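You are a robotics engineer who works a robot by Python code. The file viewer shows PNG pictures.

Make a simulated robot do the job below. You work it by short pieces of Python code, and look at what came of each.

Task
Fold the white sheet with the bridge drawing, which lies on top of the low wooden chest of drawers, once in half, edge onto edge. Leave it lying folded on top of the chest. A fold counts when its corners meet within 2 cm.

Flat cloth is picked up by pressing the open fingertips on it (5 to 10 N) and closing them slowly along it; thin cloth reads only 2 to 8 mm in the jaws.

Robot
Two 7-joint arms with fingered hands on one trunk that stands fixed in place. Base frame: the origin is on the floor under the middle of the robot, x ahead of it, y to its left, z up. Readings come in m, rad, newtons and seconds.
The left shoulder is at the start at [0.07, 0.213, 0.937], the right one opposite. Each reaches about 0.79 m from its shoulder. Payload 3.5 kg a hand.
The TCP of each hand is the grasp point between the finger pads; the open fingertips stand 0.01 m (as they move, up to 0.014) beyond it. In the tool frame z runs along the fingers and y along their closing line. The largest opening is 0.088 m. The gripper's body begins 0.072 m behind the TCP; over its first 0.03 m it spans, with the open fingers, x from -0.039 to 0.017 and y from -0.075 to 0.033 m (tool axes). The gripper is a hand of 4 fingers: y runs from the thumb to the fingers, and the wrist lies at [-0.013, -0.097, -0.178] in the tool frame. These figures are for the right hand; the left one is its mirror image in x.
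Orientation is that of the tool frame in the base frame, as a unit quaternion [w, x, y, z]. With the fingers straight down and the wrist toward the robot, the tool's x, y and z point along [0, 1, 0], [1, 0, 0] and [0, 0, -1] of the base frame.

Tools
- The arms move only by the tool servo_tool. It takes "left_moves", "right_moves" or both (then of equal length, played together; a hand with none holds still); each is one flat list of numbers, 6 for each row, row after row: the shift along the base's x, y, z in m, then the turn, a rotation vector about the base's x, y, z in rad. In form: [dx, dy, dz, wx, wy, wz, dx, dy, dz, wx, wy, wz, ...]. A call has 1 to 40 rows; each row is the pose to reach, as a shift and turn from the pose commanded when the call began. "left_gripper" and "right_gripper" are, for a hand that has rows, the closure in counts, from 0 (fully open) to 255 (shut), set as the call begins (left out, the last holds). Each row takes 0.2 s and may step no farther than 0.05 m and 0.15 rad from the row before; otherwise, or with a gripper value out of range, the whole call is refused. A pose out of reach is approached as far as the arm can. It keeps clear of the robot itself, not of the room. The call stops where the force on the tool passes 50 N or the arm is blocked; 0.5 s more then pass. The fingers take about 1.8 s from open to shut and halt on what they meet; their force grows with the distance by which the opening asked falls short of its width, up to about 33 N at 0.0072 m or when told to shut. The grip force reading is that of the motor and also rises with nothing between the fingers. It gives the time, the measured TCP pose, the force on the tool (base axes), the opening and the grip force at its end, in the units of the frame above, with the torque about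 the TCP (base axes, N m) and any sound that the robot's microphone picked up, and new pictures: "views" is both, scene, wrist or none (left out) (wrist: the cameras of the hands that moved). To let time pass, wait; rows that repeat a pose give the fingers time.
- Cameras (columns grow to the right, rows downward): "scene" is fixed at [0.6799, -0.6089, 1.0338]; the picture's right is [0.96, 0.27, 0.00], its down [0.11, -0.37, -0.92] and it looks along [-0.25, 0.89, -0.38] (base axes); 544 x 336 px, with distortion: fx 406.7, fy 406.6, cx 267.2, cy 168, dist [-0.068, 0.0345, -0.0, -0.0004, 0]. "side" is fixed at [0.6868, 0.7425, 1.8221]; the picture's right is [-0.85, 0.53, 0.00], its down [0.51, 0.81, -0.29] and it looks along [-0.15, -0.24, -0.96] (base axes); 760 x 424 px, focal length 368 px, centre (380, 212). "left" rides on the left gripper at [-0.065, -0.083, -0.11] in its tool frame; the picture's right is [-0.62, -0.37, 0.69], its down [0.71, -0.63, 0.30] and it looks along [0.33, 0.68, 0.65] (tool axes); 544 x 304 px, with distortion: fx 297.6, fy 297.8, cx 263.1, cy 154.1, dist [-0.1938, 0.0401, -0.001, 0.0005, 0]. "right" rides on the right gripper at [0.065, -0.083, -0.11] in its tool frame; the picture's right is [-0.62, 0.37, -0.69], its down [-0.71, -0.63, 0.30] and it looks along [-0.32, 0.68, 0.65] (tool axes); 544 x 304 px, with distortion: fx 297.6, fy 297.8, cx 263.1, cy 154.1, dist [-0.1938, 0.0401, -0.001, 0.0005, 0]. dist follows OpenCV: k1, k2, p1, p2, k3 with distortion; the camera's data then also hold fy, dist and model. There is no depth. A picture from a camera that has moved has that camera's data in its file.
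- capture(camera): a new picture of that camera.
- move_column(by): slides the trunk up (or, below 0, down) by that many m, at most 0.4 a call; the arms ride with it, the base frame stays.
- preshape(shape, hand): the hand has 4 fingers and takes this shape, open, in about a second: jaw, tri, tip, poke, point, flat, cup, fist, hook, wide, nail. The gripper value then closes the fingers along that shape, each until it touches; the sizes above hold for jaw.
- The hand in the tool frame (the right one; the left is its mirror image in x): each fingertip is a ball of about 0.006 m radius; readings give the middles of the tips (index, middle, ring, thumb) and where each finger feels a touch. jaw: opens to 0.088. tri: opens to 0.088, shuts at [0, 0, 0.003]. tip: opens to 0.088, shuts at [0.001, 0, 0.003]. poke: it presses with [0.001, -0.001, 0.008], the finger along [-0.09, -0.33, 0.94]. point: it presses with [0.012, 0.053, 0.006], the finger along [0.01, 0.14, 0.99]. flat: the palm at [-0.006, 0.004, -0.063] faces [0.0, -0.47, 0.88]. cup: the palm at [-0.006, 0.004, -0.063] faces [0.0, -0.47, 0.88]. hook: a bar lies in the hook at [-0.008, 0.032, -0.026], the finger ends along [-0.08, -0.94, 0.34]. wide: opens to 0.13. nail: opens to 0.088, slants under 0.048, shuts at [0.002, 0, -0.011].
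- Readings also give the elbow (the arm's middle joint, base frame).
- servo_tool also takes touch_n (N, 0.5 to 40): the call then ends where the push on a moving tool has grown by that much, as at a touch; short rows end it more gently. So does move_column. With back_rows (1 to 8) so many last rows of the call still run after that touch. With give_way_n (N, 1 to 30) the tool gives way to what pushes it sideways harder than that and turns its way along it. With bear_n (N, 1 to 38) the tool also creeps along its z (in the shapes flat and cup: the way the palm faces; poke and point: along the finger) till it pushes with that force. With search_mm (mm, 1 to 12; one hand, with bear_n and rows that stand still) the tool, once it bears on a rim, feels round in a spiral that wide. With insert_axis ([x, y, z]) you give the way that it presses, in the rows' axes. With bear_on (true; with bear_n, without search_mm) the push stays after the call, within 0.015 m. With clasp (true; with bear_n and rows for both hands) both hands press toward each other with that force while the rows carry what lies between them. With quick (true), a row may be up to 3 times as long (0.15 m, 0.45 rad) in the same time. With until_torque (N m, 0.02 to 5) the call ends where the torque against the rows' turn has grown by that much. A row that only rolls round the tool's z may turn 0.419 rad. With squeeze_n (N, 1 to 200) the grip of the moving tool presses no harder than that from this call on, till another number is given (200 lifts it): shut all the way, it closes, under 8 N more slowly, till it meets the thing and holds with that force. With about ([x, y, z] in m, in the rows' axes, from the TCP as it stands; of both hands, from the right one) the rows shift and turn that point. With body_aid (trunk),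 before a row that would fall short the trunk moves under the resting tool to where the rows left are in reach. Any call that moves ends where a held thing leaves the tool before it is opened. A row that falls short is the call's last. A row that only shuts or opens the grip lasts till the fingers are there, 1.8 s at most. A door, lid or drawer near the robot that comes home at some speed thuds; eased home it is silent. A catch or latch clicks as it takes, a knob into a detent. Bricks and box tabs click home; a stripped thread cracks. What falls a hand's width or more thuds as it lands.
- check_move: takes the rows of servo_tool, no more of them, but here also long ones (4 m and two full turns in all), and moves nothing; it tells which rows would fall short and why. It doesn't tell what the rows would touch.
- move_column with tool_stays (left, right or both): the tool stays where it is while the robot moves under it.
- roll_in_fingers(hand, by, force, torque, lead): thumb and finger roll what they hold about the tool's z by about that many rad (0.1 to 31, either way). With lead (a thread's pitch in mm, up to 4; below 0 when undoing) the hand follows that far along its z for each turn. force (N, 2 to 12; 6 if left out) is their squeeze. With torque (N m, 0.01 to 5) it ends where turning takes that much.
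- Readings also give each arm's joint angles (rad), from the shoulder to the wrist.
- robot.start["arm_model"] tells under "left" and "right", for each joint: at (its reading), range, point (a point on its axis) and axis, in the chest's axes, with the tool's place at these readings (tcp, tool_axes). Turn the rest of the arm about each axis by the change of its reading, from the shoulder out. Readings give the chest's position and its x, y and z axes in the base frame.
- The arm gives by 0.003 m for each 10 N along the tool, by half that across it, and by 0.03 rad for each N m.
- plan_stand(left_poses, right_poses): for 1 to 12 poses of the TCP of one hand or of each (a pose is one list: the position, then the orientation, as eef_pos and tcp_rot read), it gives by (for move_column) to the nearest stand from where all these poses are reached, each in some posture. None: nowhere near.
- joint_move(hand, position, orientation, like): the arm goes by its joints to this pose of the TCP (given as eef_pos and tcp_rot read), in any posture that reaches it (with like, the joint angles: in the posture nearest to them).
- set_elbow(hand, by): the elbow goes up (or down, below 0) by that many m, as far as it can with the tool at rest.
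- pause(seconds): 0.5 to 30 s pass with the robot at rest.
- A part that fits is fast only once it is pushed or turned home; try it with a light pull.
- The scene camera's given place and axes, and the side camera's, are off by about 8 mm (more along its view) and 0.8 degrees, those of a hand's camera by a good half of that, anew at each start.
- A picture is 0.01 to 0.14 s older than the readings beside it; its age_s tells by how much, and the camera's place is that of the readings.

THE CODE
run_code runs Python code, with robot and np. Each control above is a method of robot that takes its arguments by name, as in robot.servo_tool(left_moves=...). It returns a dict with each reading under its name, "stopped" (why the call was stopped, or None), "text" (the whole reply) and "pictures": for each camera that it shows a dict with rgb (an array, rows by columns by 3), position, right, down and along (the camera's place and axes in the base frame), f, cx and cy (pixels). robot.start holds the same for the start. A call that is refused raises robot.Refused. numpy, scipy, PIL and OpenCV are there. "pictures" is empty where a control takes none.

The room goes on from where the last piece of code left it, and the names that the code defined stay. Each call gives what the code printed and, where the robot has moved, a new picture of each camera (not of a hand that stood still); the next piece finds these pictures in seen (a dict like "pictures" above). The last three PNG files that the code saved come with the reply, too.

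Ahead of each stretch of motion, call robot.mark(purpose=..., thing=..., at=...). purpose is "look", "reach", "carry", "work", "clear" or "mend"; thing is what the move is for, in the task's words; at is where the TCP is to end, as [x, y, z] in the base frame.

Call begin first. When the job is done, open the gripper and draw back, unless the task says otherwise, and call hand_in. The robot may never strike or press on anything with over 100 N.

Request:
begin()

```text
The code runs in /workdir/runs/start0.
time: 0.0
left_eef_pos: [0.4195, 0.3662, 0.867]
left_tcp_rot: [0.0, 0.707, 0.707, -0.001]
left_ft_force: [-0.2, 0.1, 1.2]
left_wrist_torque: [0.0, 0.02, -0.03]
left_width: 0.0879
left_grasp_force: 0.0
left_shape: jaw
left_fingertips: [[-0.0047, 0.0493, 0.0013], [0.0097, 0.05, 0.0032], [0.0226, 0.0508, 0.0], [-0.0001, -0.05, 0.0019]]
left_joint angles: [2.964, 0.014, -0.752, 2.19, -0.534, -0.239, -0.433]
left_elbow: [0.1419, 0.238, 1.2251]
right_eef_pos: [0.4386, 0.0442, 0.8671]
right_tcp_rot: [0.0, 0.707, 0.707, 0.0]
right_ft_force: [0.4, -0.4, 0.5]
right_wrist_torque: [0.0, 0.02, -0.03]
right_width: 0.0877
right_grasp_force: 0.1
right_shape: jaw
right_fingertips: [[0.0047, 0.0486, 0.0017], [-0.0083, 0.0496, 0.0026], [-0.0233, 0.0512, 0.0005], [0.0009, -0.0493, 0.0005]]
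right_joint angles: [2.62, -0.054, 1.117, 1.885, 1.002, -0.243, 0.346]
right_elbow: [0.2263, -0.1712, 1.1868]
trunk travel left (down, up): [-0.5, 0.34]
chest position: [0.0013, 0.0007, 0.936]
chest axes: [[1.0, 0.0002, -0.0023], [-0.0002, 1.0, -0.0012], [0.0023, 0.0012, 1.0]]
at 0 s; pictures: scene, right, left, side
```

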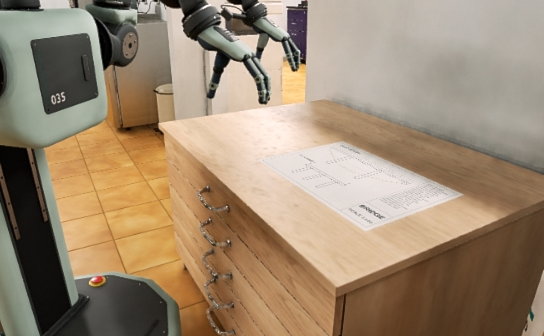

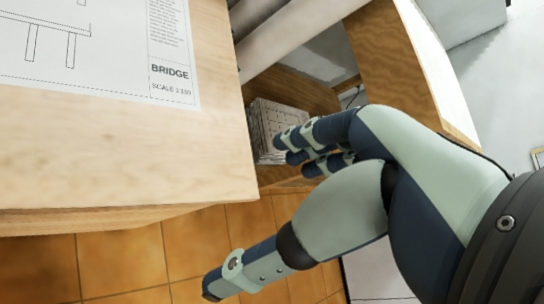

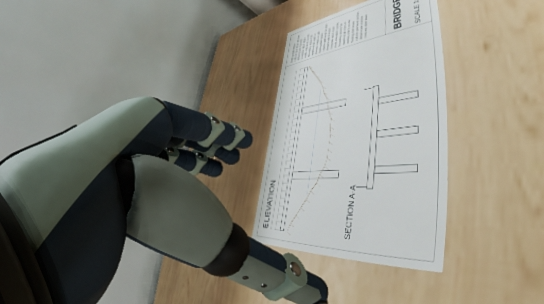

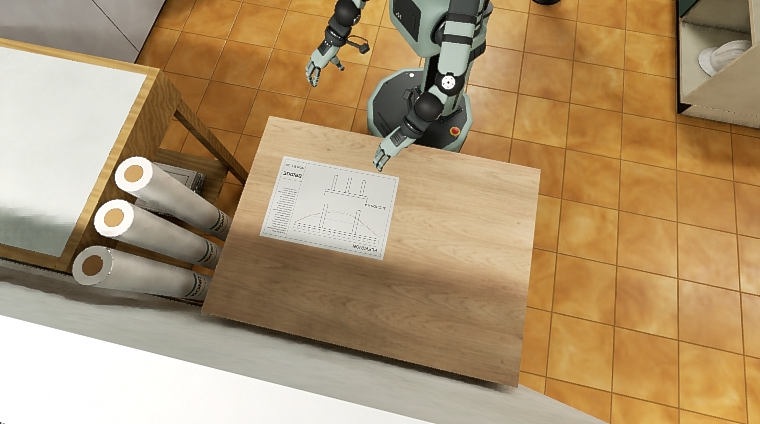

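```python
import numpy as np, cv2
from PIL import Image
print(robot.start.keys())
P=robot.start['pictures']
for k,v in P.items():
    print(k,{a:(b if a!='rgb' else b.shape) for a,b in v.items()})
for k in ['scene','side','left','right']:
    Image.fromarray(P[k]['rgb']).resize((P[k]['rgb'].shape[1]*2,P[k]['rgb'].shape[0]*2),Image.LANCZOS).save(f'/workdir/runs/start0/s_{k}.png')
print(robot.start['arm_model'])
print(robot.start['text'])
```

```text
dict_keys(['stopped', 'text', 'time', 'left_eef_pos', 'left_tcp_rot', 'left_ft_force', 'left_wrist_torque', 'left_width', 'left_grasp_force', 'left_shape', 'left_fingertips', 'left_joint angles', 'left_elbow', 'right_eef_pos', 'right_tcp_rot', 'right_ft_force', 'right_wrist_torque', 'right_width', 'right_grasp_force', 'right_shape', 'right_fingertips', 'right_joint angles', 'right_elbow', 'trunk travel left (down, up)', 'chest position', 'chest axes', 'pictures', 'arm_model'])
scene {'position': array([ 0.6799, -0.6089,  1.0338]), 'right': array([0.9615, 0.2747, 0.    ]), 'down': array([ 0.1054, -0.369 , -0.9234]), 'along': array([-0.2537,  0.8879, -0.3838]), 'f': 406.7, 'cx': 267.2, 'cy': 168.0, 'fy': 406.6, 'dist': array([-0.068 ,  0.0345, -0.    , -0.0004,  0.    ]), 'model': 'radial', 'age_s': 0.082, 'rgb': (336, 544, 3)}
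right {'position': array([0.3562, 0.1067, 0.9786]), 'right': array([ 0.3688, -0.6192,  0.6932]), 'down': array([-0.6303, -0.7148, -0.3032]), 'along': array([ 0.6832, -0.3251, -0.6539]), 'f': 297.6, 'cx': 263.1, 'cy': 154.1, 'fy': 297.8, 'dist': array([-0.1938,  0.0401, -0.001 ,  0.0005,  0.    ]), 'model': 'radial', 'age_s': 0.045, 'rgb': (304, 544, 3)}
left {'position': array([0.3373, 0.3012, 0.978 ]), 'right': array([-0.368 , -0.6215, -0.6916]), 'down': array([-0.6311,  0.7132, -0.3051]), 'along': array([ 0.6829,  0.3241, -0.6547]), 'f': 297.6, 'cx': 263.1, 'cy': 154.1, 'fy': 297.8, 'dist': array([-0.1938,  0.0401, -0.001 ,  0.0005,  0.    ]), 'model': 'radial', 'age_s': 0.032, 'rgb': (304, 544, 3)}
side {'position': array([0.6868, 0.7425, 1.8221]), 'right': array([-0.8457,  0.5337,  0.    ]), 'down': array([ 0.5114,  0.8103, -0.2861]), 'along': array([-0.1527, -0.2419, -0.9582]), 'f': 367.6, 'cx': 380.0, 'cy': 212.0, 'age_s': 0.094, 'rgb': (424, 760, 3)}
{'left': {'at': [2.96392, 0.01431, -0.75189, 2.19039, -0.5339, -0.23946, -0.43371], 'range': [[-1.15192, 2.96706], [-0.40143, 2.56563], [-2.56563, 2.56563], [0.03491, 2.51327], [-1.46608, 1.46608], [-2.00713, 2.00713], [-3.00197, 3.00197]], 'point': [[0.0679, 0.1443, 0.0005], [0.0679, 0.2118, 0.0006], [0.0833, 0.2129, 0.0877], [0.1401, 0.2354, 0.2872], [0.2633, 0.3687, 0.1568], [0.3181, 0.376, 0.1102], [0.3514, 0.3761, 0.0664]], 'axis': [[0.0, -1.0, -0.0012], [-0.9847, -0.0002, 0.1744], [-0.1744, -0.0131, -0.9846], [-0.6743, 0.7302, 0.1098], [0.5587, 0.4074, 0.7224], [0.3348, -0.9077, 0.2529], [-0.6047, -0.0012, 0.7965]], 'slides': [False, False, False, False, False, False, False], 'tcp': [0.4156, 0.3636, -0.0672], 'tool_axes': [[-0.0002, 1.0, 0.0013], [1.0, 0.0002, 0.0036], [0.0036, 0.0013, -1.0]]}, 'right': {'at': [2.61922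, -0.05341, 1.11701, 1.88583, 1.00234, -0.24208, 0.34558], 'range': [[-1.15192, 2.96706], [-0.40143, 2.56563], [-2.56563, 2.56563], [0.03491, 2.51327], [-1.46608, 1.46608], [-2.00713, 2.00713], [-3.00197, 3.00197]], 'point': [[0.0679, -0.1465, 0.0001], [0.0679, -0.214, 0.0001], [0.1118, -0.2094, 0.0768], [0.2246, -0.1726, 0.2483], [0.2825, 0.0225, 0.1559], [0.338, 0.0284, 0.1099], [0.3712, 0.0285, 0.0661]], 'axis': [[0.0, -1.0, -0.0012], [0.8678, 0.0006, -0.4969], [0.4962, 0.0524, 0.8666], [-0.7916, 0.4372, 0.4269], [-0.5823, -0.328, -0.7439], [0.2701, -0.9411, 0.2035], [0.6048, 0.0014, -0.7964]], 'slides': [False, False, False, False, False, False, False], 'tcp': [0.4355, 0.0413, -0.0676], 'tool_axes': [[-0.0004, 1.0, 0.0014], [1.0, 0.0004, 0.0038], [0.0038, 0.0014, -1.0]]}}
time: 0.0
left_eef_pos: [0.4195, 0.3662, 0.867]
left_tcp_rot: [0.0, 0.707, 0.707, -0.001]
left_ft_force: [-0.2, 0.1, 1.2]
left_wrist_torque: [0.0, 0.02, -0.03]
left_width: 0.0879
left_grasp_force: 0.0
left_shape: jaw
left_fingertips: [[-0.0047, 0.0493, 0.0013], [0.0097, 0.05, 0.0032], [0.0226, 0.0508, 0.0], [-0.0001, -0.05, 0.0019]]
left_joint angles: [2.964, 0.014, -0.752, 2.19, -0.534, -0.239, -0.433]
left_elbow: [0.1419, 0.238, 1.2251]
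right_eef_pos: [0.4386, 0.0442, 0.8671]
right_tcp_rot: [0.0, 0.707, 0.707, 0.0]
right_ft_force: [0.4, -0.4, 0.5]
right_wrist_torque: [0.0, 0.02, -0.03]
right_width: 0.0877
right_grasp_force: 0.1
right_shape: jaw
right_fingertips: [[0.0047, 0.0486, 0.0017], [-0.0083, 0.0496, 0.0026], [-0.0233, 0.0512, 0.0005], [0.0009, -0.0493, 0.0005]]
right_joint angles: [2.62, -0.054, 1.117, 1.885, 1.002, -0.243, 0.346]
right_elbow: [0.2263, -0.1712, 1.1868]
trunk travel left (down, up): [-0.5, 0.34]
chest position: [0.0013, 0.0007, 0.936]
chest axes: [[1.0, 0.0002, -0.0023], [-0.0002, 1.0, -0.0012], [0.0023, 0.0012, 1.0]]
at 0 s; pictures: s_side.png, s_left.png, s_right.png
```

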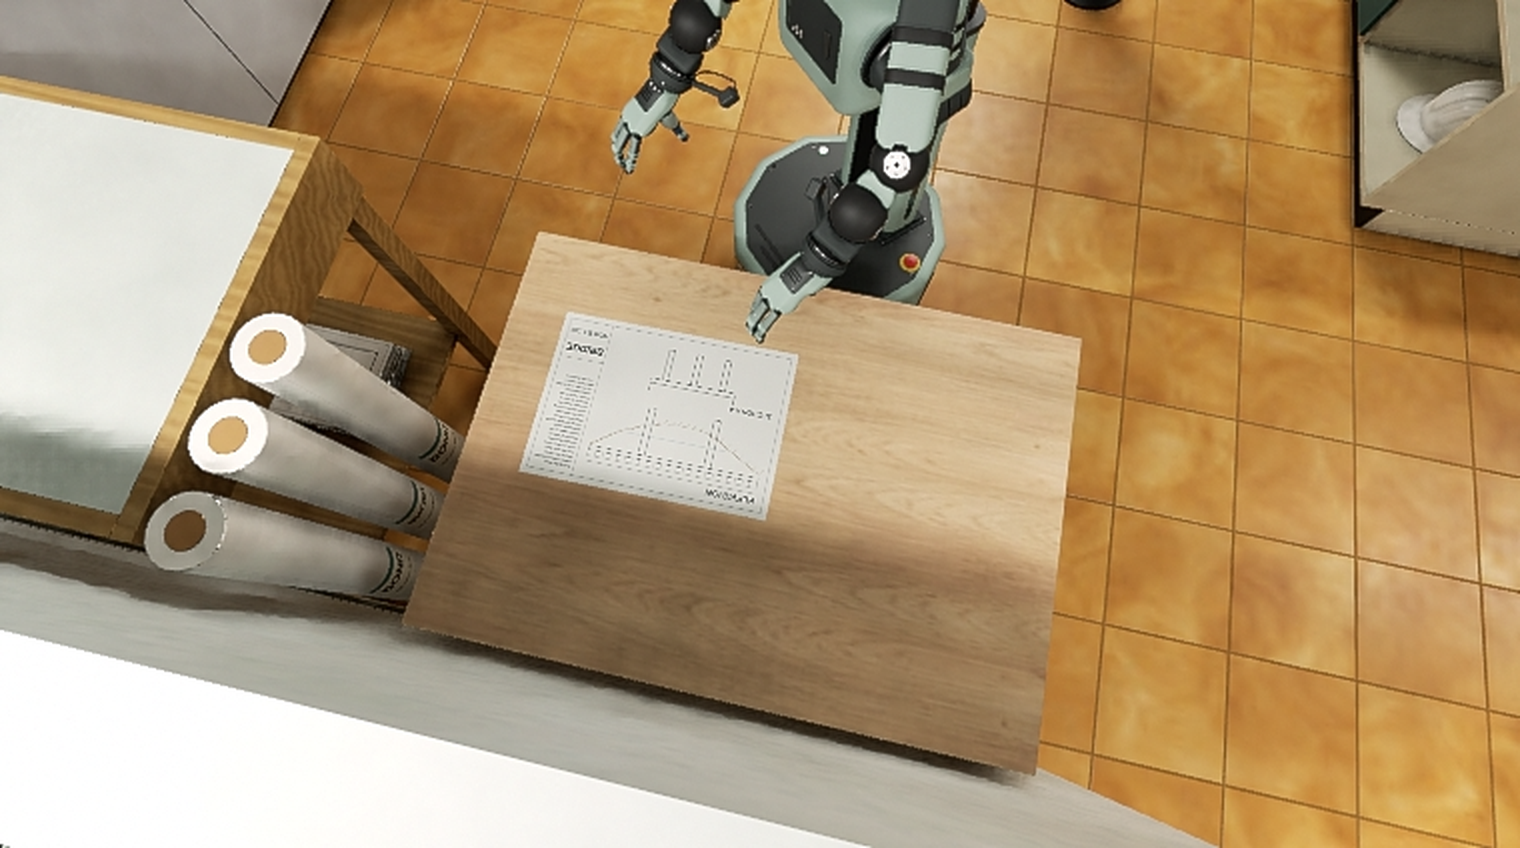

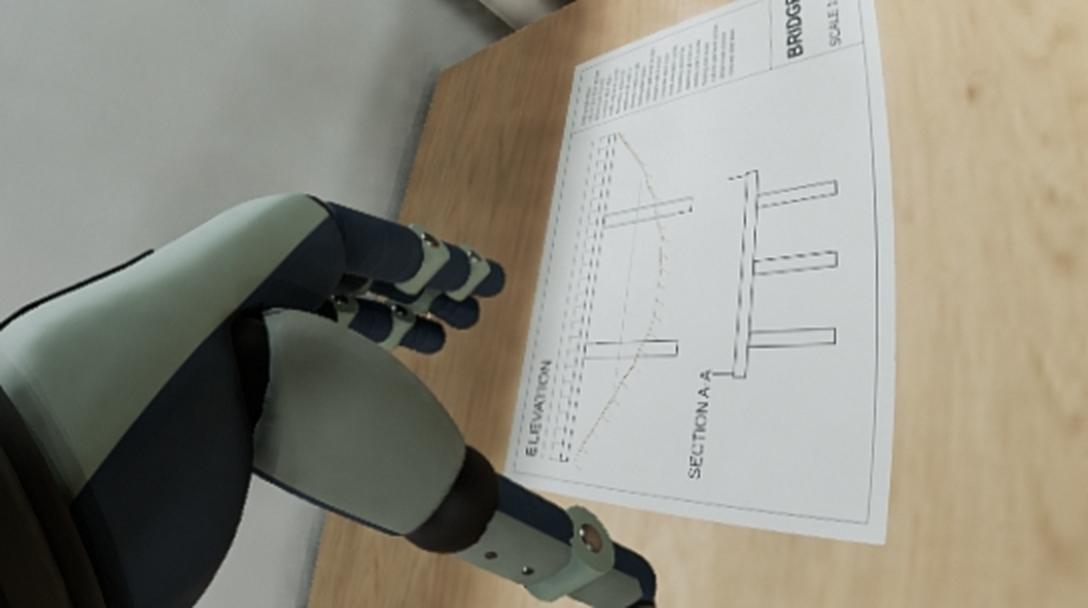

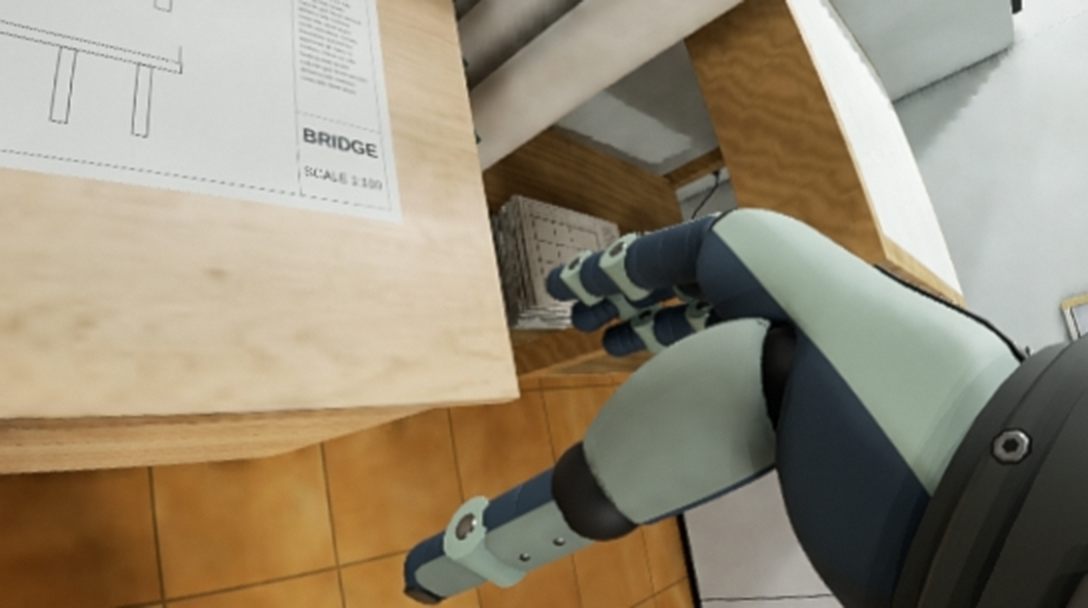

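```python
def ray(c,u,v):
    K=np.array([[c['f'],0,c['cx']],[0,c.get('fy',c['f']),c['cy']],[0,0,1.]])
    d=np.array(c.get('dist',np.zeros(5)),float)
    p=cv2.undistortPointsIter(np.array([[[u,v]]],float),K,d,None,None,(cv2.TERM_CRITERIA_COUNT|cv2.TERM_CRITERIA_EPS,100,1e-10))[0,0]
    r=p[0]*np.array(c['right'])+p[1]*np.array(c['down'])+np.array(c['along'])
    return np.array(c['position'],float),r/np.linalg.norm(r)
def onz(c,u,v,z):
    o,r=ray(c,u,v); return o+r*(z-o[2])/r[2]
def proj(c,X):
    X=np.atleast_2d(np.array(X,float))-np.array(c['position'])
    R=np.array([c['right'],c['down'],c['along']])
    Xc=X@R.T
    K=np.array([[c['f'],0,c['cx']],[0,c.get('fy',c['f']),c['cy']],[0,0,1.]])
    d=np.array(c.get('dist',np.zeros(5)),float)
    return cv2.projectPoints(Xc,np.zeros(3),np.zeros(3),K,d)[0][:,0]
def tri(obs):
    A=np.zeros((3,3));b=np.zeros(3)
    for c,u,v in obs:
        o,r=ray(c,u,v);M=np.eye(3)-np.outer(r,r);A+=M;b+=M@o
    X=np.linalg.solve(A,b)
    return X,[np.round(np.linalg.norm(np.cross(X-ray(c,u,v)[0],ray(c,u,v)[1])),4) for c,u,v in obs]
def crop(c,box,s,name):
    im=Image.fromarray(c['rgb']).crop(box); im=im.resize((im.width*s,im.height*s),Image.BICUBIC); im.save(name)
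crop(P['scene'],(150,80,544,336),4,'c1.png')
crop(P['side'],(240,130,420,280),7,'c2.png')
```

```text
at 0 s; pictures: c1.png, c2.png
```

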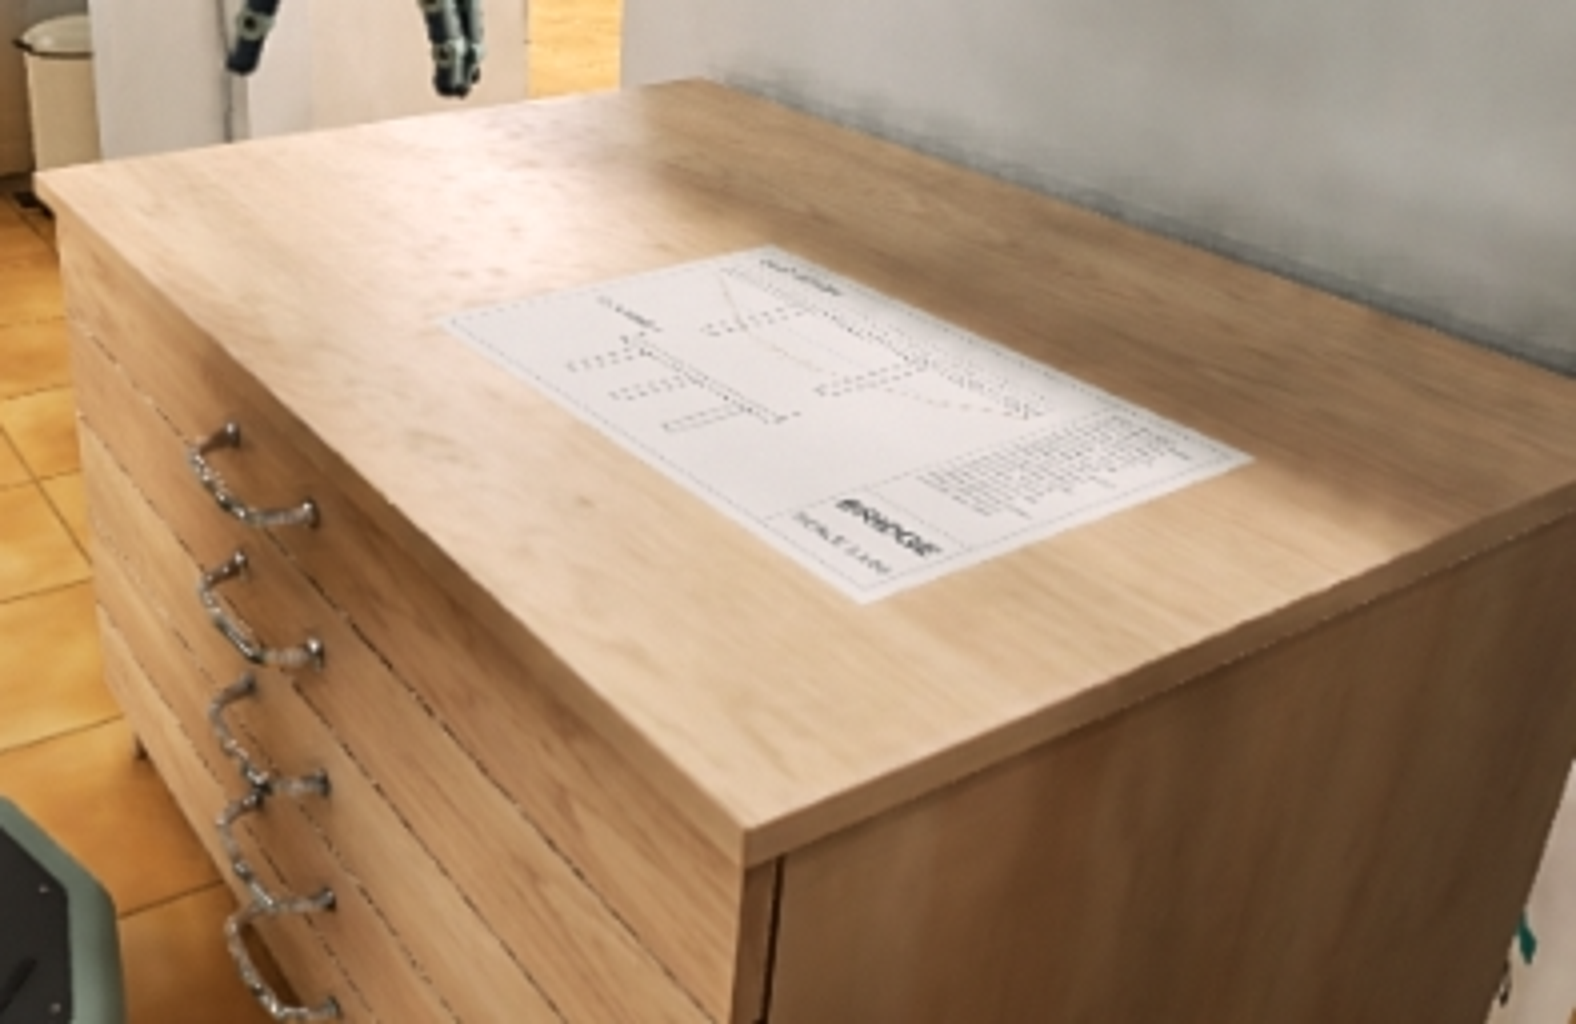

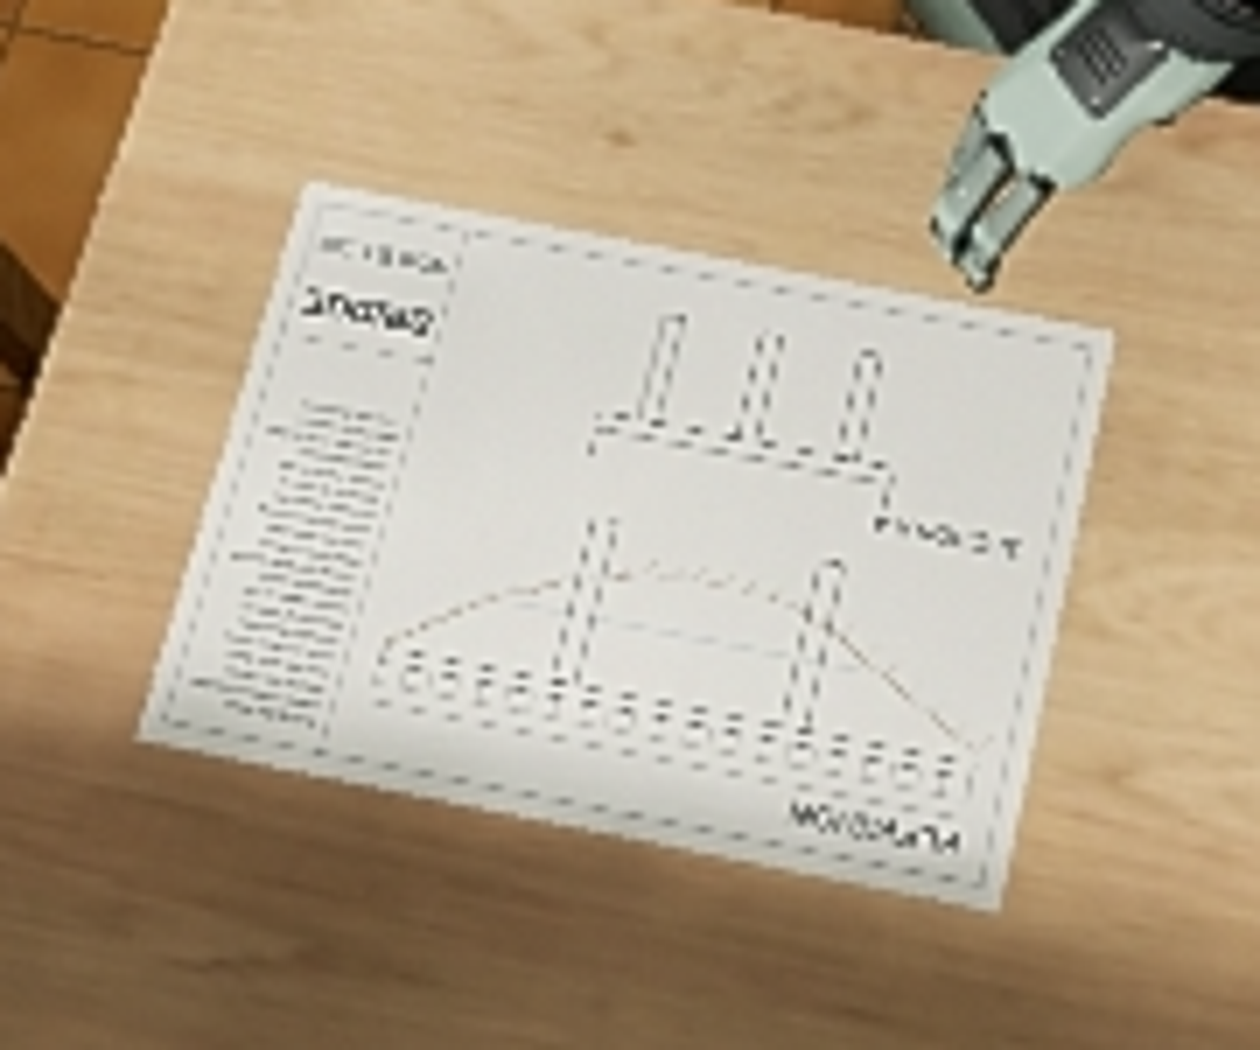

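```python
sc=lambda u,v:(P['scene'],150+(u+.5)/4-.5,80+(v+.5)/4-.5)
sd=lambda u,v:(P['side'],240+(u+.5)/7-.5,130+(v+.5)/7-.5)
s2=lambda k,u,v:(P[k],(u+.5)/2-.5,(v+.5)/2-.5)
obs={'A(near right)':[sc(863,604),sd(305,181),s2('right',402,221)],
'B(far right)':[sc(1256,460),sd(135,739),s2('left',576,66)],
'C(far left)':[sc(768,244),sd(999,912)],
'D(near left)':[sc(436,320),sd(1115,331),s2('left',885,544)],
'chest NR':[sc(748,828),s2('side',540,232),s2('right',519,398)],
'chest NL':[sc(35,173),s2('side',1081,338)],
'chest FL':[sc(700,78),s2('side',1035,774)],
'chest FR':[s2('side',403,624),s2('left',441,72)]}
for k,o in obs.items():
    X,e=tri(o);print(k,np.round(X,4),e)
for z in [0.70,0.72]:
  for k,o in obs.items():
    print(z,k,[np.round(onz(*q,z),3)[:2].tolist() for q in o])
```

```text
A(near right) [0.6765 0.0737 0.6304] [np.float64(0.0023), np.float64(0.0067), np.float64(0.0071)]
B(far right) [0.8812 0.2892 0.631 ] [np.float64(0.0024), np.float64(0.0055), np.float64(0.0056)]
C(far left) [0.5767 0.5838 0.6357] [np.float64(0.0012), np.float64(0.0012)]
D(near left) [0.3768 0.3659 0.6332] [np.float64(0.0009), np.float64(0.0047), np.float64(0.0048)]
chest NR [ 0.6431 -0.0964  0.6269] [np.float64(0.0013), np.float64(0.0066), np.float64(0.0066)]
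chest NL [-0.0632  0.6073  0.6336] [np.float64(0.0022), np.float64(0.0022)]
chest FL [0.4438 1.1129 0.6392] [np.float64(0.0006), np.float64(0.0006)]
chest FR [1.1482 0.4094 0.628 ] [np.float64(0.0086), np.float64(0.0086)]
0.7 A(near right) [[0.677, -0.04], [0.676, 0.12], [0.614, 0.075]]
0.7 B(far right) [[0.848, 0.139], [0.869, 0.321], [0.773, 0.287]]
0.7 C(far left) [[0.592, 0.391], [0.584, 0.592]]
0.7 D(near left) [[0.427, 0.205], [0.391, 0.391], [0.371, 0.35]]
0.7 chest NR [[0.651, -0.188], [0.645, -0.038], [0.586, -0.06]]
0.7 chest NL [[0.057, 0.408], [-0.019, 0.616]]
0.7 chest FL [[0.481, 0.847], [0.456, 1.094]]
0.7 chest FR [[1.117, 0.438], [0.989, 0.382]]
0.72 A(near right) [[0.678, -0.074], [0.676, 0.131], [0.595, 0.077]]
0.72 B(far right) [[0.838, 0.095], [0.865, 0.328], [0.742, 0.288]]
0.72 C(far left) [[0.598, 0.331], [0.586, 0.595]]
0.72 D(near left) [[0.442, 0.156], [0.397, 0.397], [0.369, 0.347]]
0.72 chest NR [[0.652, -0.213], [0.646, -0.024], [0.569, -0.048]]
0.72 chest NL [[0.094, 0.347], [-0.006, 0.618]]
0.72 chest FL [[0.493, 0.76], [0.46, 1.088]]
0.72 chest FR [[1.11, 0.443], [0.942, 0.376]]
at 0 s; pictures: none, as the robot has not moved
```

```python
from scipy.optimize import least_squares
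from scipy.spatial.transform import Rotation as Rot
def q2R(q): return Rot.from_quat([q[1],q[2],q[3],q[0]]).as_matrix()
def R2q(R):
    q=Rot.from_matrix(R).as_quat(); return [q[3],q[0],q[1],q[2]]
def adj(c,d):
    # d: shift and turn in the camera's own axes
    R=np.array([c['right'],c['down'],c['along']]).T
    U,_,Vt=np.linalg.svd(R);R=U@Vt
    R2=R@Rot.from_rotvec(d[3:]).as_matrix()
    c2=dict(c);c2['position']=np.array(c['position'])+R@d[:3];c2['right'],c2['down'],c2['along']=R2.T
    return c2
# overlay of fingertips
def tips(r,h):
    return np.array(r[h+'_eef_pos'])+np.array(r[h+'_fingertips'])@q2R(r[h+'_tcp_rot']).T
for k in ['left','right','scene']:
    im=cv2.resize(P[k]['rgb'],None,fx=3,fy=3,interpolation=cv2.INTER_CUBIC)
    for h in (['left','right'] if k=='scene' else [k]):
        for X in tips(robot.start,h):
            u,v=proj(P[k],X)[0]; d=np.dot(X-P[k]['position'],P[k]['along'])
            cv2.circle(im,(int((u+.5)*3),int((v+.5)*3)),int(3*0.006*P[k]['f']/d),(255,0,0),1)
    Image.fromarray(im).save(f'o_{k}.png')
```

```text
at 0 s; pictures: o_left.png, o_right.png, o_scene.png
```

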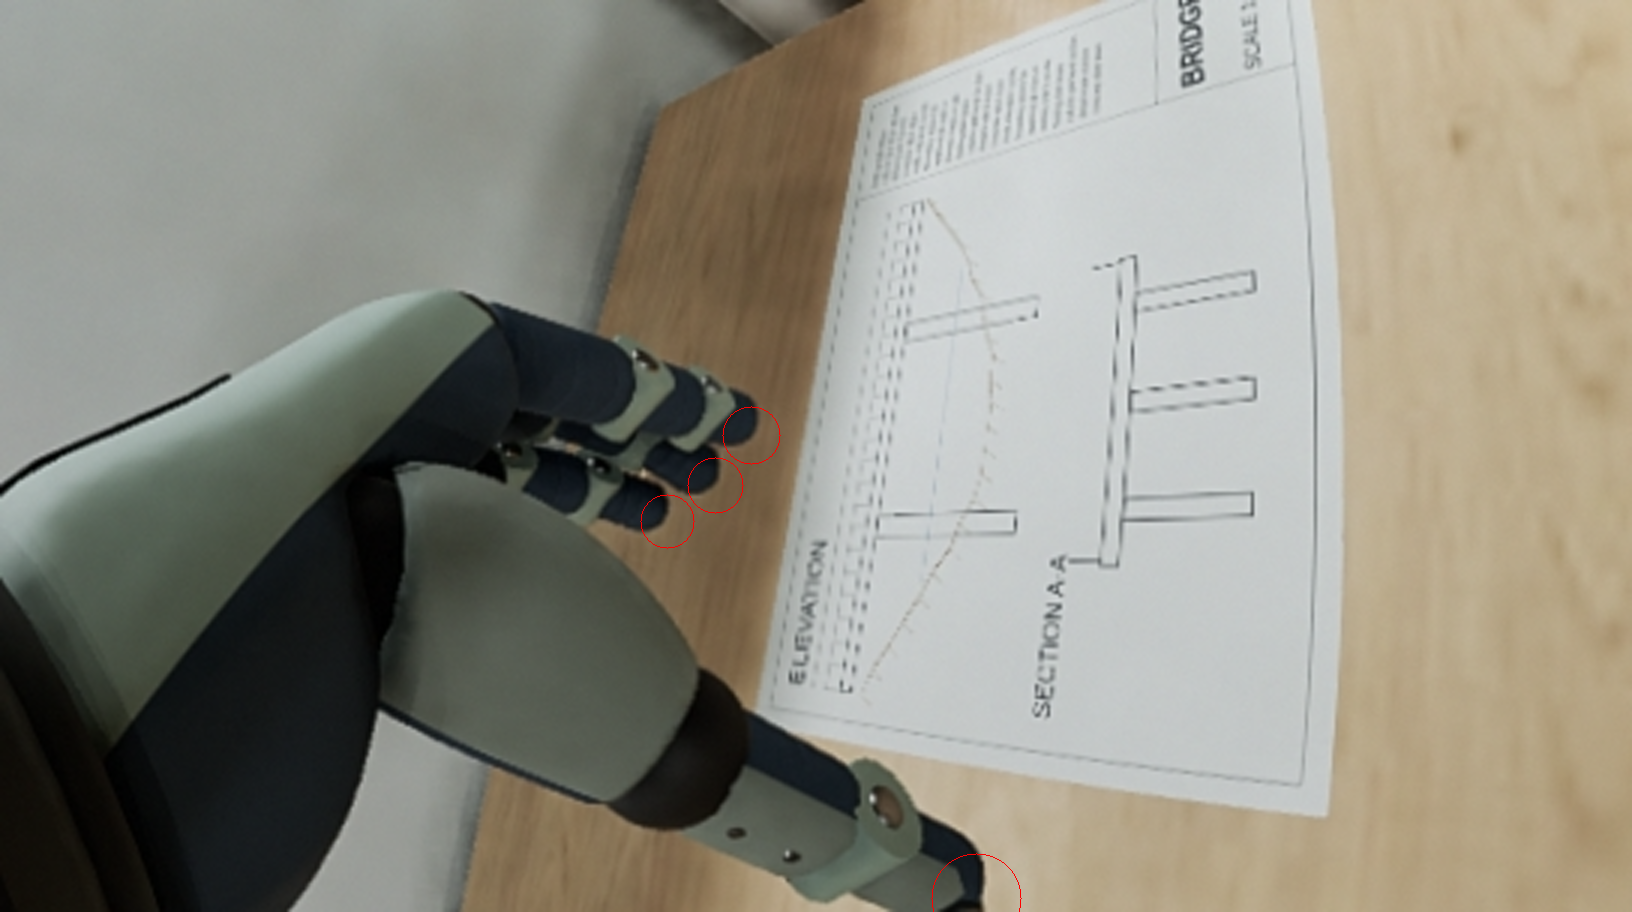

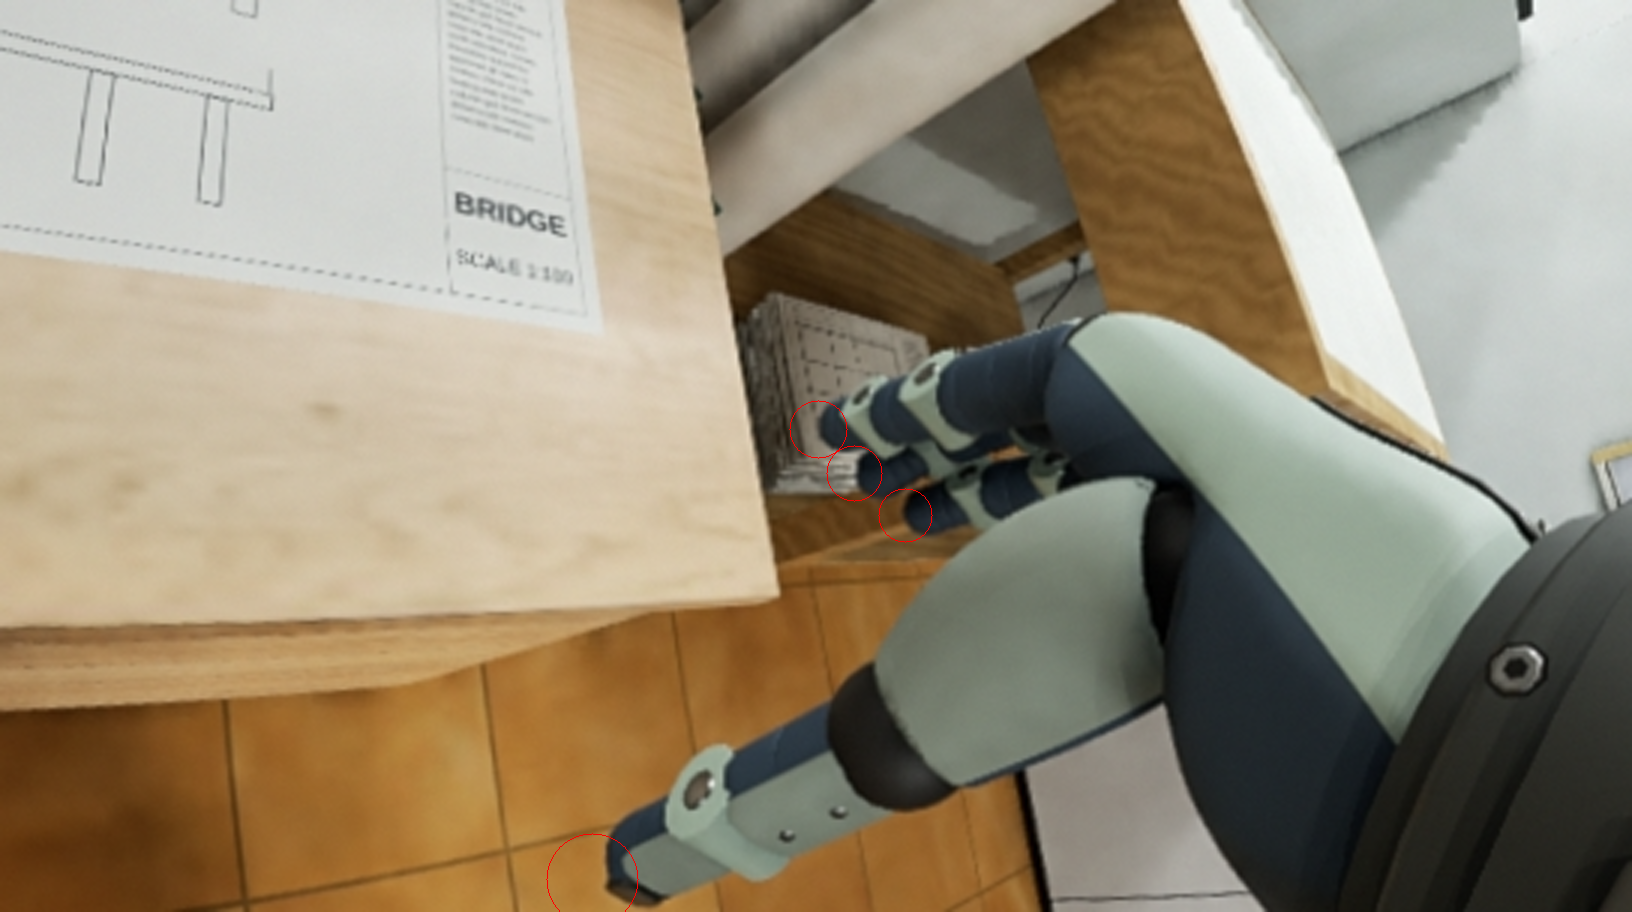

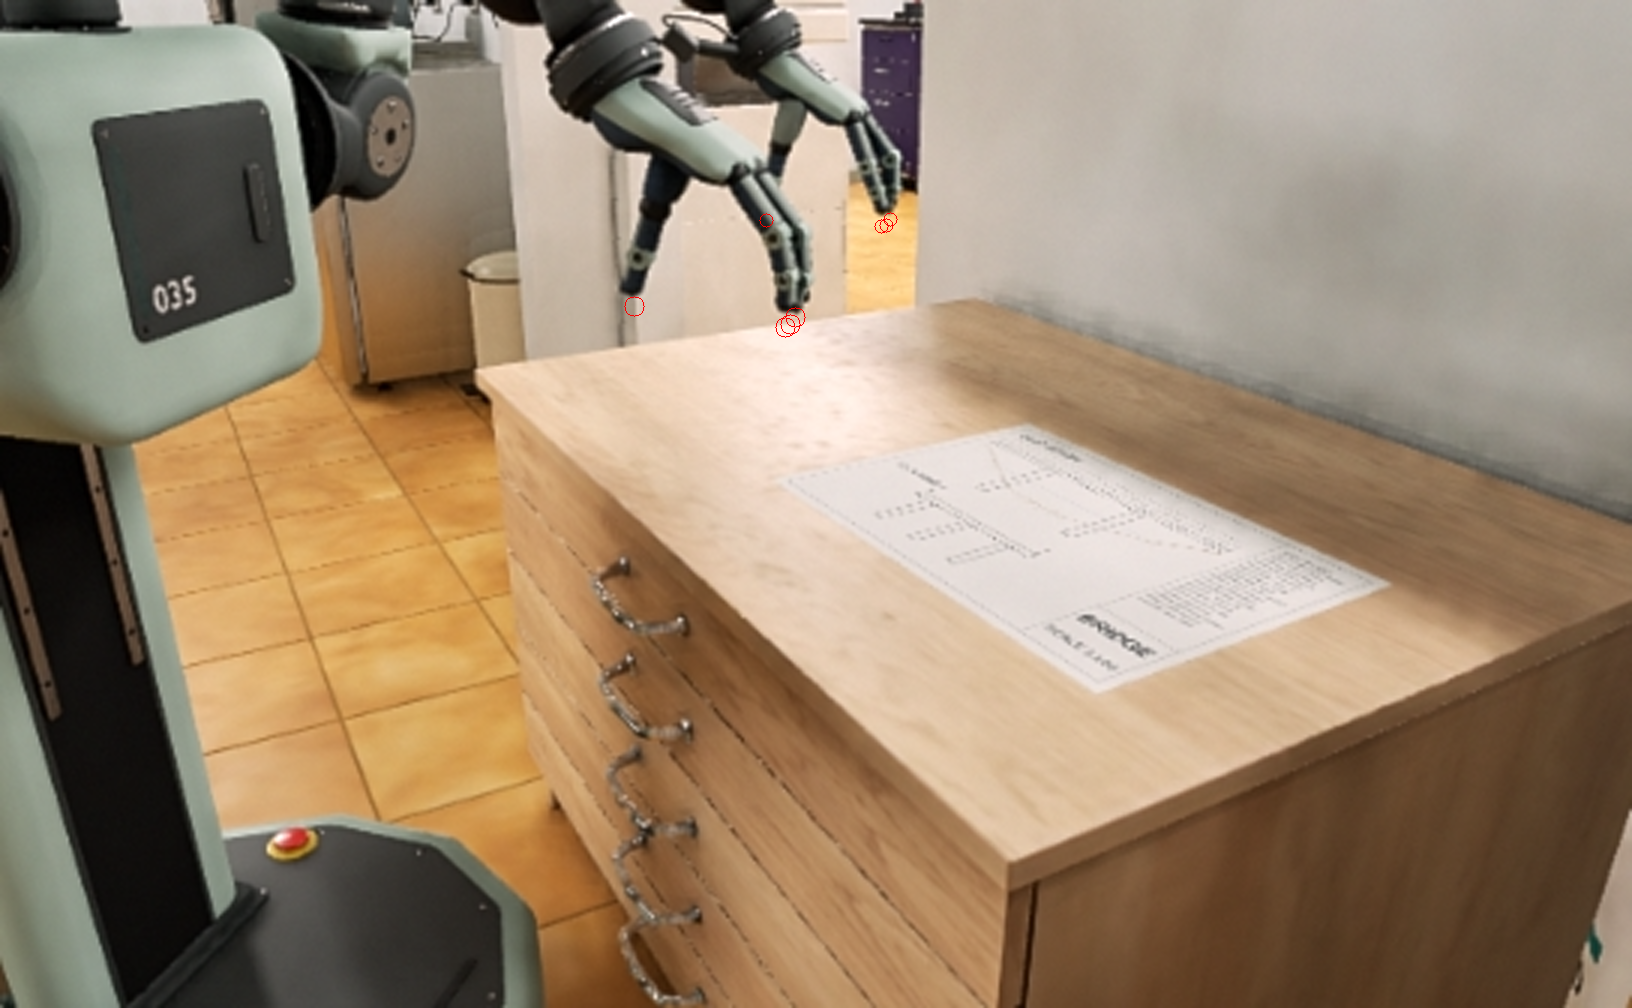

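```python
s3=lambda u,v:((u+.5)/3-.5,(v+.5)/3-.5)
names=['scene','side','left','right']
camname=lambda c:[k for k in names if P[k] is c][0]
TL=tips(robot.start,'left');TR=tips(robot.start,'right')
tipobs=[('left',TL[0],s3(730,417)),('left',TL[1],s3(693,467)),('left',TL[2],s3(642,505)),('left',TL[3],s3(940,880)),
('right',TR[0],s3(846,423)),('right',TR[1],s3(884,470)),('right',TR[2],s3(931,508)),('right',TR[3],s3(648,862)),
('scene',TR[3],s3(631,285)),('scene',TR[1],s3(793,300)),('scene',TL[1],s3(885,205))]
extra={'knot':[sd(620,136),(P['right'],*s3(325,410)),(P['left'],*s3(1456,138)),sc(582,502)],
'tb':[sd(466,232),(P['right'],*s3(451,292)),(P['left'],*s3(1294,64))],
'tb2':[(P['right'],*s3(443,167)),(P['left'],*s3(1157,103)),sd(434,360)]}
def model(x):
    z,cx,cy,a,L,W,nx,ny,b,CL,CW=x[:11]
    es=np.array([-np.sin(a),np.cos(a),0]);et=np.array([np.cos(a),np.sin(a),0]);c=np.array([cx,cy,z+0.001])
    fs=np.array([-np.sin(b),np.cos(b),0]);ft=np.array([np.cos(b),np.sin(b),0]);n=np.array([nx,ny,z])
    pts=[c-es*L/2-et*W/2,c-es*L/2+et*W/2,c+es*L/2+et*W/2,c+es*L/2-et*W/2,n,n+fs*CL,n+fs*CL+ft*CW,n+ft*CW]
    pts+= [np.array([x[35+2*i],x[36+2*i],z]) for i in range(3)]
    cams={k:adj(P[k],x[11+6*i:17+6*i]) for i,k in enumerate(names)}
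    return pts,cams
allobs=list(obs.values())+list(extra.values())
def res(x):
    pts,cams=model(x);r=[]
    for X,o in zip(pts,allobs):
        for c,u,v in o: r+=list((proj(cams[camname(c)],X)[0]-[u,v])/0.6)
    for k,X,uv in tipobs: r+=list((proj(cams[k],X)[0]-uv)/(1.5 if k=='scene' else 4))
    for i,k in enumerate(names):
        f=1 if i<2 else .55
        r+=list(x[11+6*i:14+6*i]/(np.array([.005,.005,.009])*f))+list(x[14+6*i:17+6*i]/(0.009*f))
    return np.array(r)
x0=np.r_[0.63,0.628,0.328,0.8,0.42,0.297,0.643,-0.096,0.785,1,0.715,np.zeros(24),[.55,.1,.6,.13,.65,.18]]
sol=least_squares(res,x0,loss='soft_l1');x=sol.x
print(np.round(x[:11],4),np.degrees(x[[3,8]]));print(np.round(x[11:35].reshape(4,6),4));print(np.round(res(x),1))
print('sd',np.round(np.sqrt(np.diag(np.linalg.inv(sol.jac.T@sol.jac)))[:11],4))
pts,cams=model(x);print(np.round(pts,4))
CAL={k:x[11+6*i:17+6*i].copy() for i,k in enumerate(names)}
```

```text
[ 0.618   0.6302  0.323   0.8058  0.4214  0.2967  0.6455 -0.1034  0.7852
  0.9995  0.7199] [46.17041364 44.99142115]
[[-0.001   0.0073  0.0006 -0.0079  0.0021  0.0025]
 [-0.0005 -0.0003  0.0029  0.0006 -0.0054  0.0055]
 [ 0.0037  0.0016 -0.001  -0.0062  0.0048 -0.0024]
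 [-0.0062  0.0004 -0.0066 -0.0011 -0.0017 -0.0013]]
[ 0.4  0.4  0.2  0.5  0.5  1.2 -0.2 -0.2  0.8 -0.2 -0.2  0.5  0.9  0.6
  0.5 -0.5 -2.7 -0.4  0.3  0.2 -0.6 -0.3 -0.5 -0.5 -0.7 -0.7  0.4 -0.4
  0.2 -0.3  0.  -0.1 -0.3 -0.4 -0.2  0.  -0.5 -0.5 -0.2  0.8 -0.1  0.7
 -0.6 -0.1  0.7 -0.2  1.6  1.   0.3  0.2 -0.3 -0.3  0.2 -0.7 -0.1  0.1
  0.2  0.3 -0.8  0.4 -0.1  0.4  0.   0.4  0.4  0.2  0.3 -0.1  0.2  0.4
 -0.2 -0.  -0.1  0.2 -0.2 -0.5  0.2 -0.2 -1.   0.3 -0.2  0.2 -0.2  1.5
  0.1 -0.9  0.2  0.3 -0.1 -0.1  0.3  0.1 -0.6  0.6  1.4  0.6 -0.2 -1.3
  1.  -0.5 -2.3  0.1 -1.3 -0.2 -0.4 -0.3]
sd [0.0025 0.0021 0.0018 0.004  0.0025 0.0022 0.0024 0.0024 0.0037 0.0061
 0.0045]
[[ 0.6794  0.0701  0.619 ]
 [ 0.8849  0.2841  0.619 ]
 [ 0.5809  0.5759  0.619 ]
 [ 0.3755  0.3619  0.619 ]
 [ 0.6455 -0.1034  0.618 ]
 [-0.0611  0.6035  0.618 ]
 [ 0.448   1.1125  0.618 ]
 [ 1.1546  0.4056  0.618 ]
 [ 0.5316  0.1348  0.618 ]
 [ 0.6234  0.1383  0.618 ]
 [ 0.673   0.19    0.618 ]]
at 0 s; pictures: none, as the robot has not moved
```

```python
ZT=0.619
O=np.array([0.6455,-0.1034,0]);es=np.array([-1,1,0])/2**.5;et=np.array([1,1,0])/2**.5;ez=np.array([0,0,1.])
def W(s,t,h=0): return O+s*es+t*et+(ZT+h)*ez
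def ST(X): X=np.array(X); return np.stack([(X-O)@es,(X-O)@et,X[...,2]-ZT],-1)
print(np.round(ST(np.array(pts[:4])),4))
def Rtool(yaw,th=0):
    # yaw: heading of tool y (deg); th: turn about the level tool x, z swings toward -y
    y=np.array([np.cos(np.radians(yaw)),np.sin(np.radians(yaw)),0]);z=-ez;xx=np.cross(y,z)
    return Rot.from_rotvec(xx*np.radians(th)).as_matrix()@np.array([xx,y,z]).T
print(np.round(Rtool(-45,30),2))
cmd={h:(np.array(robot.start[h+'_eef_pos']),q2R(robot.start[h+'_tcp_rot'])) for h in ['left','right']}
def rows(h,poses):
    p0,R0=cmd[h];out=[]
    for p,R in poses: out+=list(p-p0)+list(Rot.from_matrix(R@R0.T).as_rotvec())
    return [float(v) for v in out]
for (se,te,th) in [(0.33,0.2,30),(0.33,0.2,50),(0.33,0.2,70),(0.40,0.2,70),(0.40,0.28,50)]:
    ps=[(W(.475,.29,.06),Rtool(-44)),(W(.475,.29,.008),Rtool(-44)),(W(se+.33,te,.04),Rtool(-44)),(W(se+.2,te,.16),Rtool(-44,th/2)),(W(se,te,.03),Rtool(-44,th))]
    r=robot.check_move(left_moves=rows('left',ps));print(se,te,th,r['text'])
```

```text
[[ 0.0987  0.1467 -0.    ]
 [ 0.1047  0.4433 -0.    ]
 [ 0.526   0.4347 -0.    ]
 [ 0.5199  0.1381 -0.    ]]
[[ 0.71  0.61 -0.35]
 [ 0.71 -0.61  0.35]
 [-0.   -0.5  -0.87]]
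0.33 0.2 30 every row is in reach
left fingertips at the last pose, as now bent (base frame): [[0.579, 0.238, 0.623], [0.589, 0.247, 0.622], [0.6, 0.256, 0.625], [0.521, 0.3, 0.674]]
0.33 0.2 50 every row is in reach
left fingertips at the last pose, as now bent (base frame): [[0.571, 0.246, 0.611], [0.581, 0.256, 0.609], [0.592, 0.264, 0.611], [0.529, 0.293, 0.687]]
0.33 0.2 70 left hand would fall short: row 5 (row 5: the arm is stretched; short by 0.011 m and 0.035 rad; the last pose is in reach with the trunk moved by -0.1 m; with body_aid the robot looks for a place from which the rows are in reach)
left fingertips at the last pose, as now bent (base frame): [[0.56, 0.256, 0.603], [0.569, 0.267, 0.602], [0.581, 0.275, 0.603], [0.54, 0.283, 0.696]]
0.4 0.2 70 left hand would fall short: row 5 (row 5: the arm would meet the other arm; short by 0.054 m and 0.14 rad; another posture of the arm reaches the last pose; with body_aid the robot looks for a place from which the rows are in reach)
left fingertips at the last pose, as now bent (base frame): [[0.511, 0.306, 0.603], [0.52, 0.316, 0.602], [0.532, 0.324, 0.603], [0.49, 0.332, 0.696]]
0.4 0.28 50 every row is in reach
left fingertips at the last pose, as now bent (base frame): [[0.578, 0.352, 0.611], [0.588, 0.362, 0.609], [0.599, 0.37, 0.611], [0.536, 0.399, 0.687]]
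at 0 s; pictures: scene, side
```

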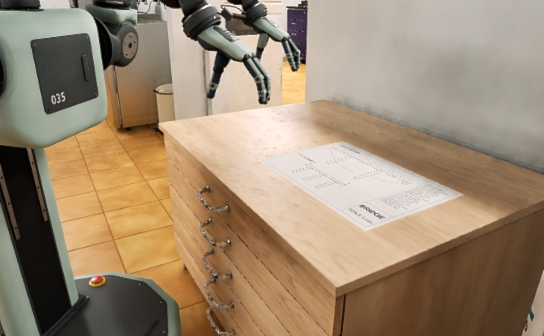

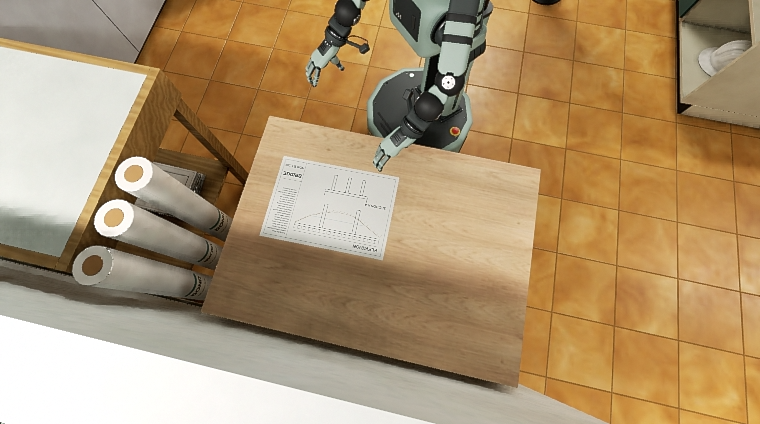

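```python
from scipy.spatial.transform import Slerp
from scipy.interpolate import CubicSpline, PchipInterpolator
def path(h,way,step=0.04,rstep=0.12,nmin=2,n=None):
    ps=[cmd[h][0]]+[w[0] for w in way];Rs=[cmd[h][1]]+[w[1] for w in way]
    d=[max(np.linalg.norm(ps[i+1]-ps[i])/step,Rot.from_matrix(Rs[i+1]@Rs[i].T).magnitude()/rstep,1e-3) for i in range(len(ps)-1)]
    u=np.r_[0,np.cumsum(d)]
    f=PchipInterpolator(u,np.array(ps));g=Slerp(u,Rot.from_matrix(np.array(Rs)))
    if n is None: n=max(nmin,int(np.ceil(u[-1]*1.2)))
    k=np.arange(1,n+1)/n;k=0.65*k+0.35*(3*k**2-2*k**3)
    return [(f(v),g(v).as_matrix()) for v in np.clip(k*u[-1],0,u[-1])]
last={}
def go(L=None,R=None,show=True,**kw):
    global last
    a={}
    if L is not None:a['left_moves']=rows('left',L)
    if R is not None:a['right_moves']=rows('right',R)
    r=robot.servo_tool(**a,**kw);last=r
    for h,p in (('left',L),('right',R)):
        if p is None: continue
        m=(np.array(r[h+'_eef_pos']),q2R(r[h+'_tcp_rot']))
        if r['stopped'] or 'bear_n' in kw or np.linalg.norm(m[0]-p[-1][0])>0.004: cmd[h]=m
        else: cmd[h]=p[-1]
        if show: print(h,'st',np.round(ST(m[0]),4),'tips',np.round(ST(tips(r,h)),4).tolist())
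    if show: print(r['text'])
    return r
def cal(k,src=None):
    c=(src or seen)[k]; return adj(c,CAL[k])
ss=np.array([-np.sin(x[3]),np.cos(x[3]),0]);YAW=np.degrees(x[3])-90
mid=(pts[2]+pts[3])/2
G=mid-ss*0.045
Rg=Rtool(YAW)
tgt=G+ez*0.055
robot.mark(purpose='reach',thing='white sheet with the bridge drawing',at=[float(v) for v in tgt])
r=go(L=path('left',[(tgt,Rg)]),left_gripper=70)
```

```text
left st [0.4789 0.2903 0.0557] tips [[0.4421, 0.2861, 0.0527], [0.4403, 0.3009, 0.0531], [0.441, 0.3153, 0.056], [0.5167, 0.2897, 0.0519]]
time: 2.2
left_eef_pos: [0.5122, 0.4405, 0.6747]
left_tcp_rot: [0.002, 0.919, 0.394, 0.001]
left_ft_force: [-0.1, 0.6, 0.1]
left_wrist_torque: [0.02, -0.03, -0.01]
left_width: 0.0639
left_grasp_force: 0.0
left_shape: jaw
left_fingertips: [[-0.0051, 0.0366, 0.0032], [0.0096, 0.0388, 0.0028], [0.024, 0.0385, -0.0001], [0.0003, -0.0379, 0.0036]]
left_joint angles: [2.117, 0.628, -0.496, 1.264, -0.922, -0.478, -0.972]
left_elbow: [0.2806, 0.3973, 1.0343]
right_eef_pos: [0.4396, 0.0415, 0.8673]
right_tcp_rot: [0.0, 0.707, 0.707, -0.001]
right_ft_force: [-0.3, -1.1, 0.2]
right_wrist_torque: [-0.02, 0.0, 0.01]
right_width: 0.0877
right_grasp_force: 0.1
right_shape: jaw
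right_fingertips: [[0.0047, 0.0486, 0.0017], [-0.0083, 0.0496, 0.0026], [-0.0233, 0.0512, 0.0005], [0.0009, -0.0493, 0.0005]]
right_joint angles: [2.621, -0.049, 1.117, 1.89, 1.002, -0.243, 0.346]
right_elbow: [0.2291, -0.1725, 1.1852]
left joints allow a turn about the tool's z of: [1.222, -3.84]
trunk travel left (down, up): [-0.5, 0.34]
chest position: [0.0017, 0.0012, 0.9363]
chest axes: [[1.0, 0.0001, -0.0026], [-0.0001, 1.0, -0.0016], [0.0026, 0.0016, 1.0]]
at 2 s; pictures: scene, left, side
```

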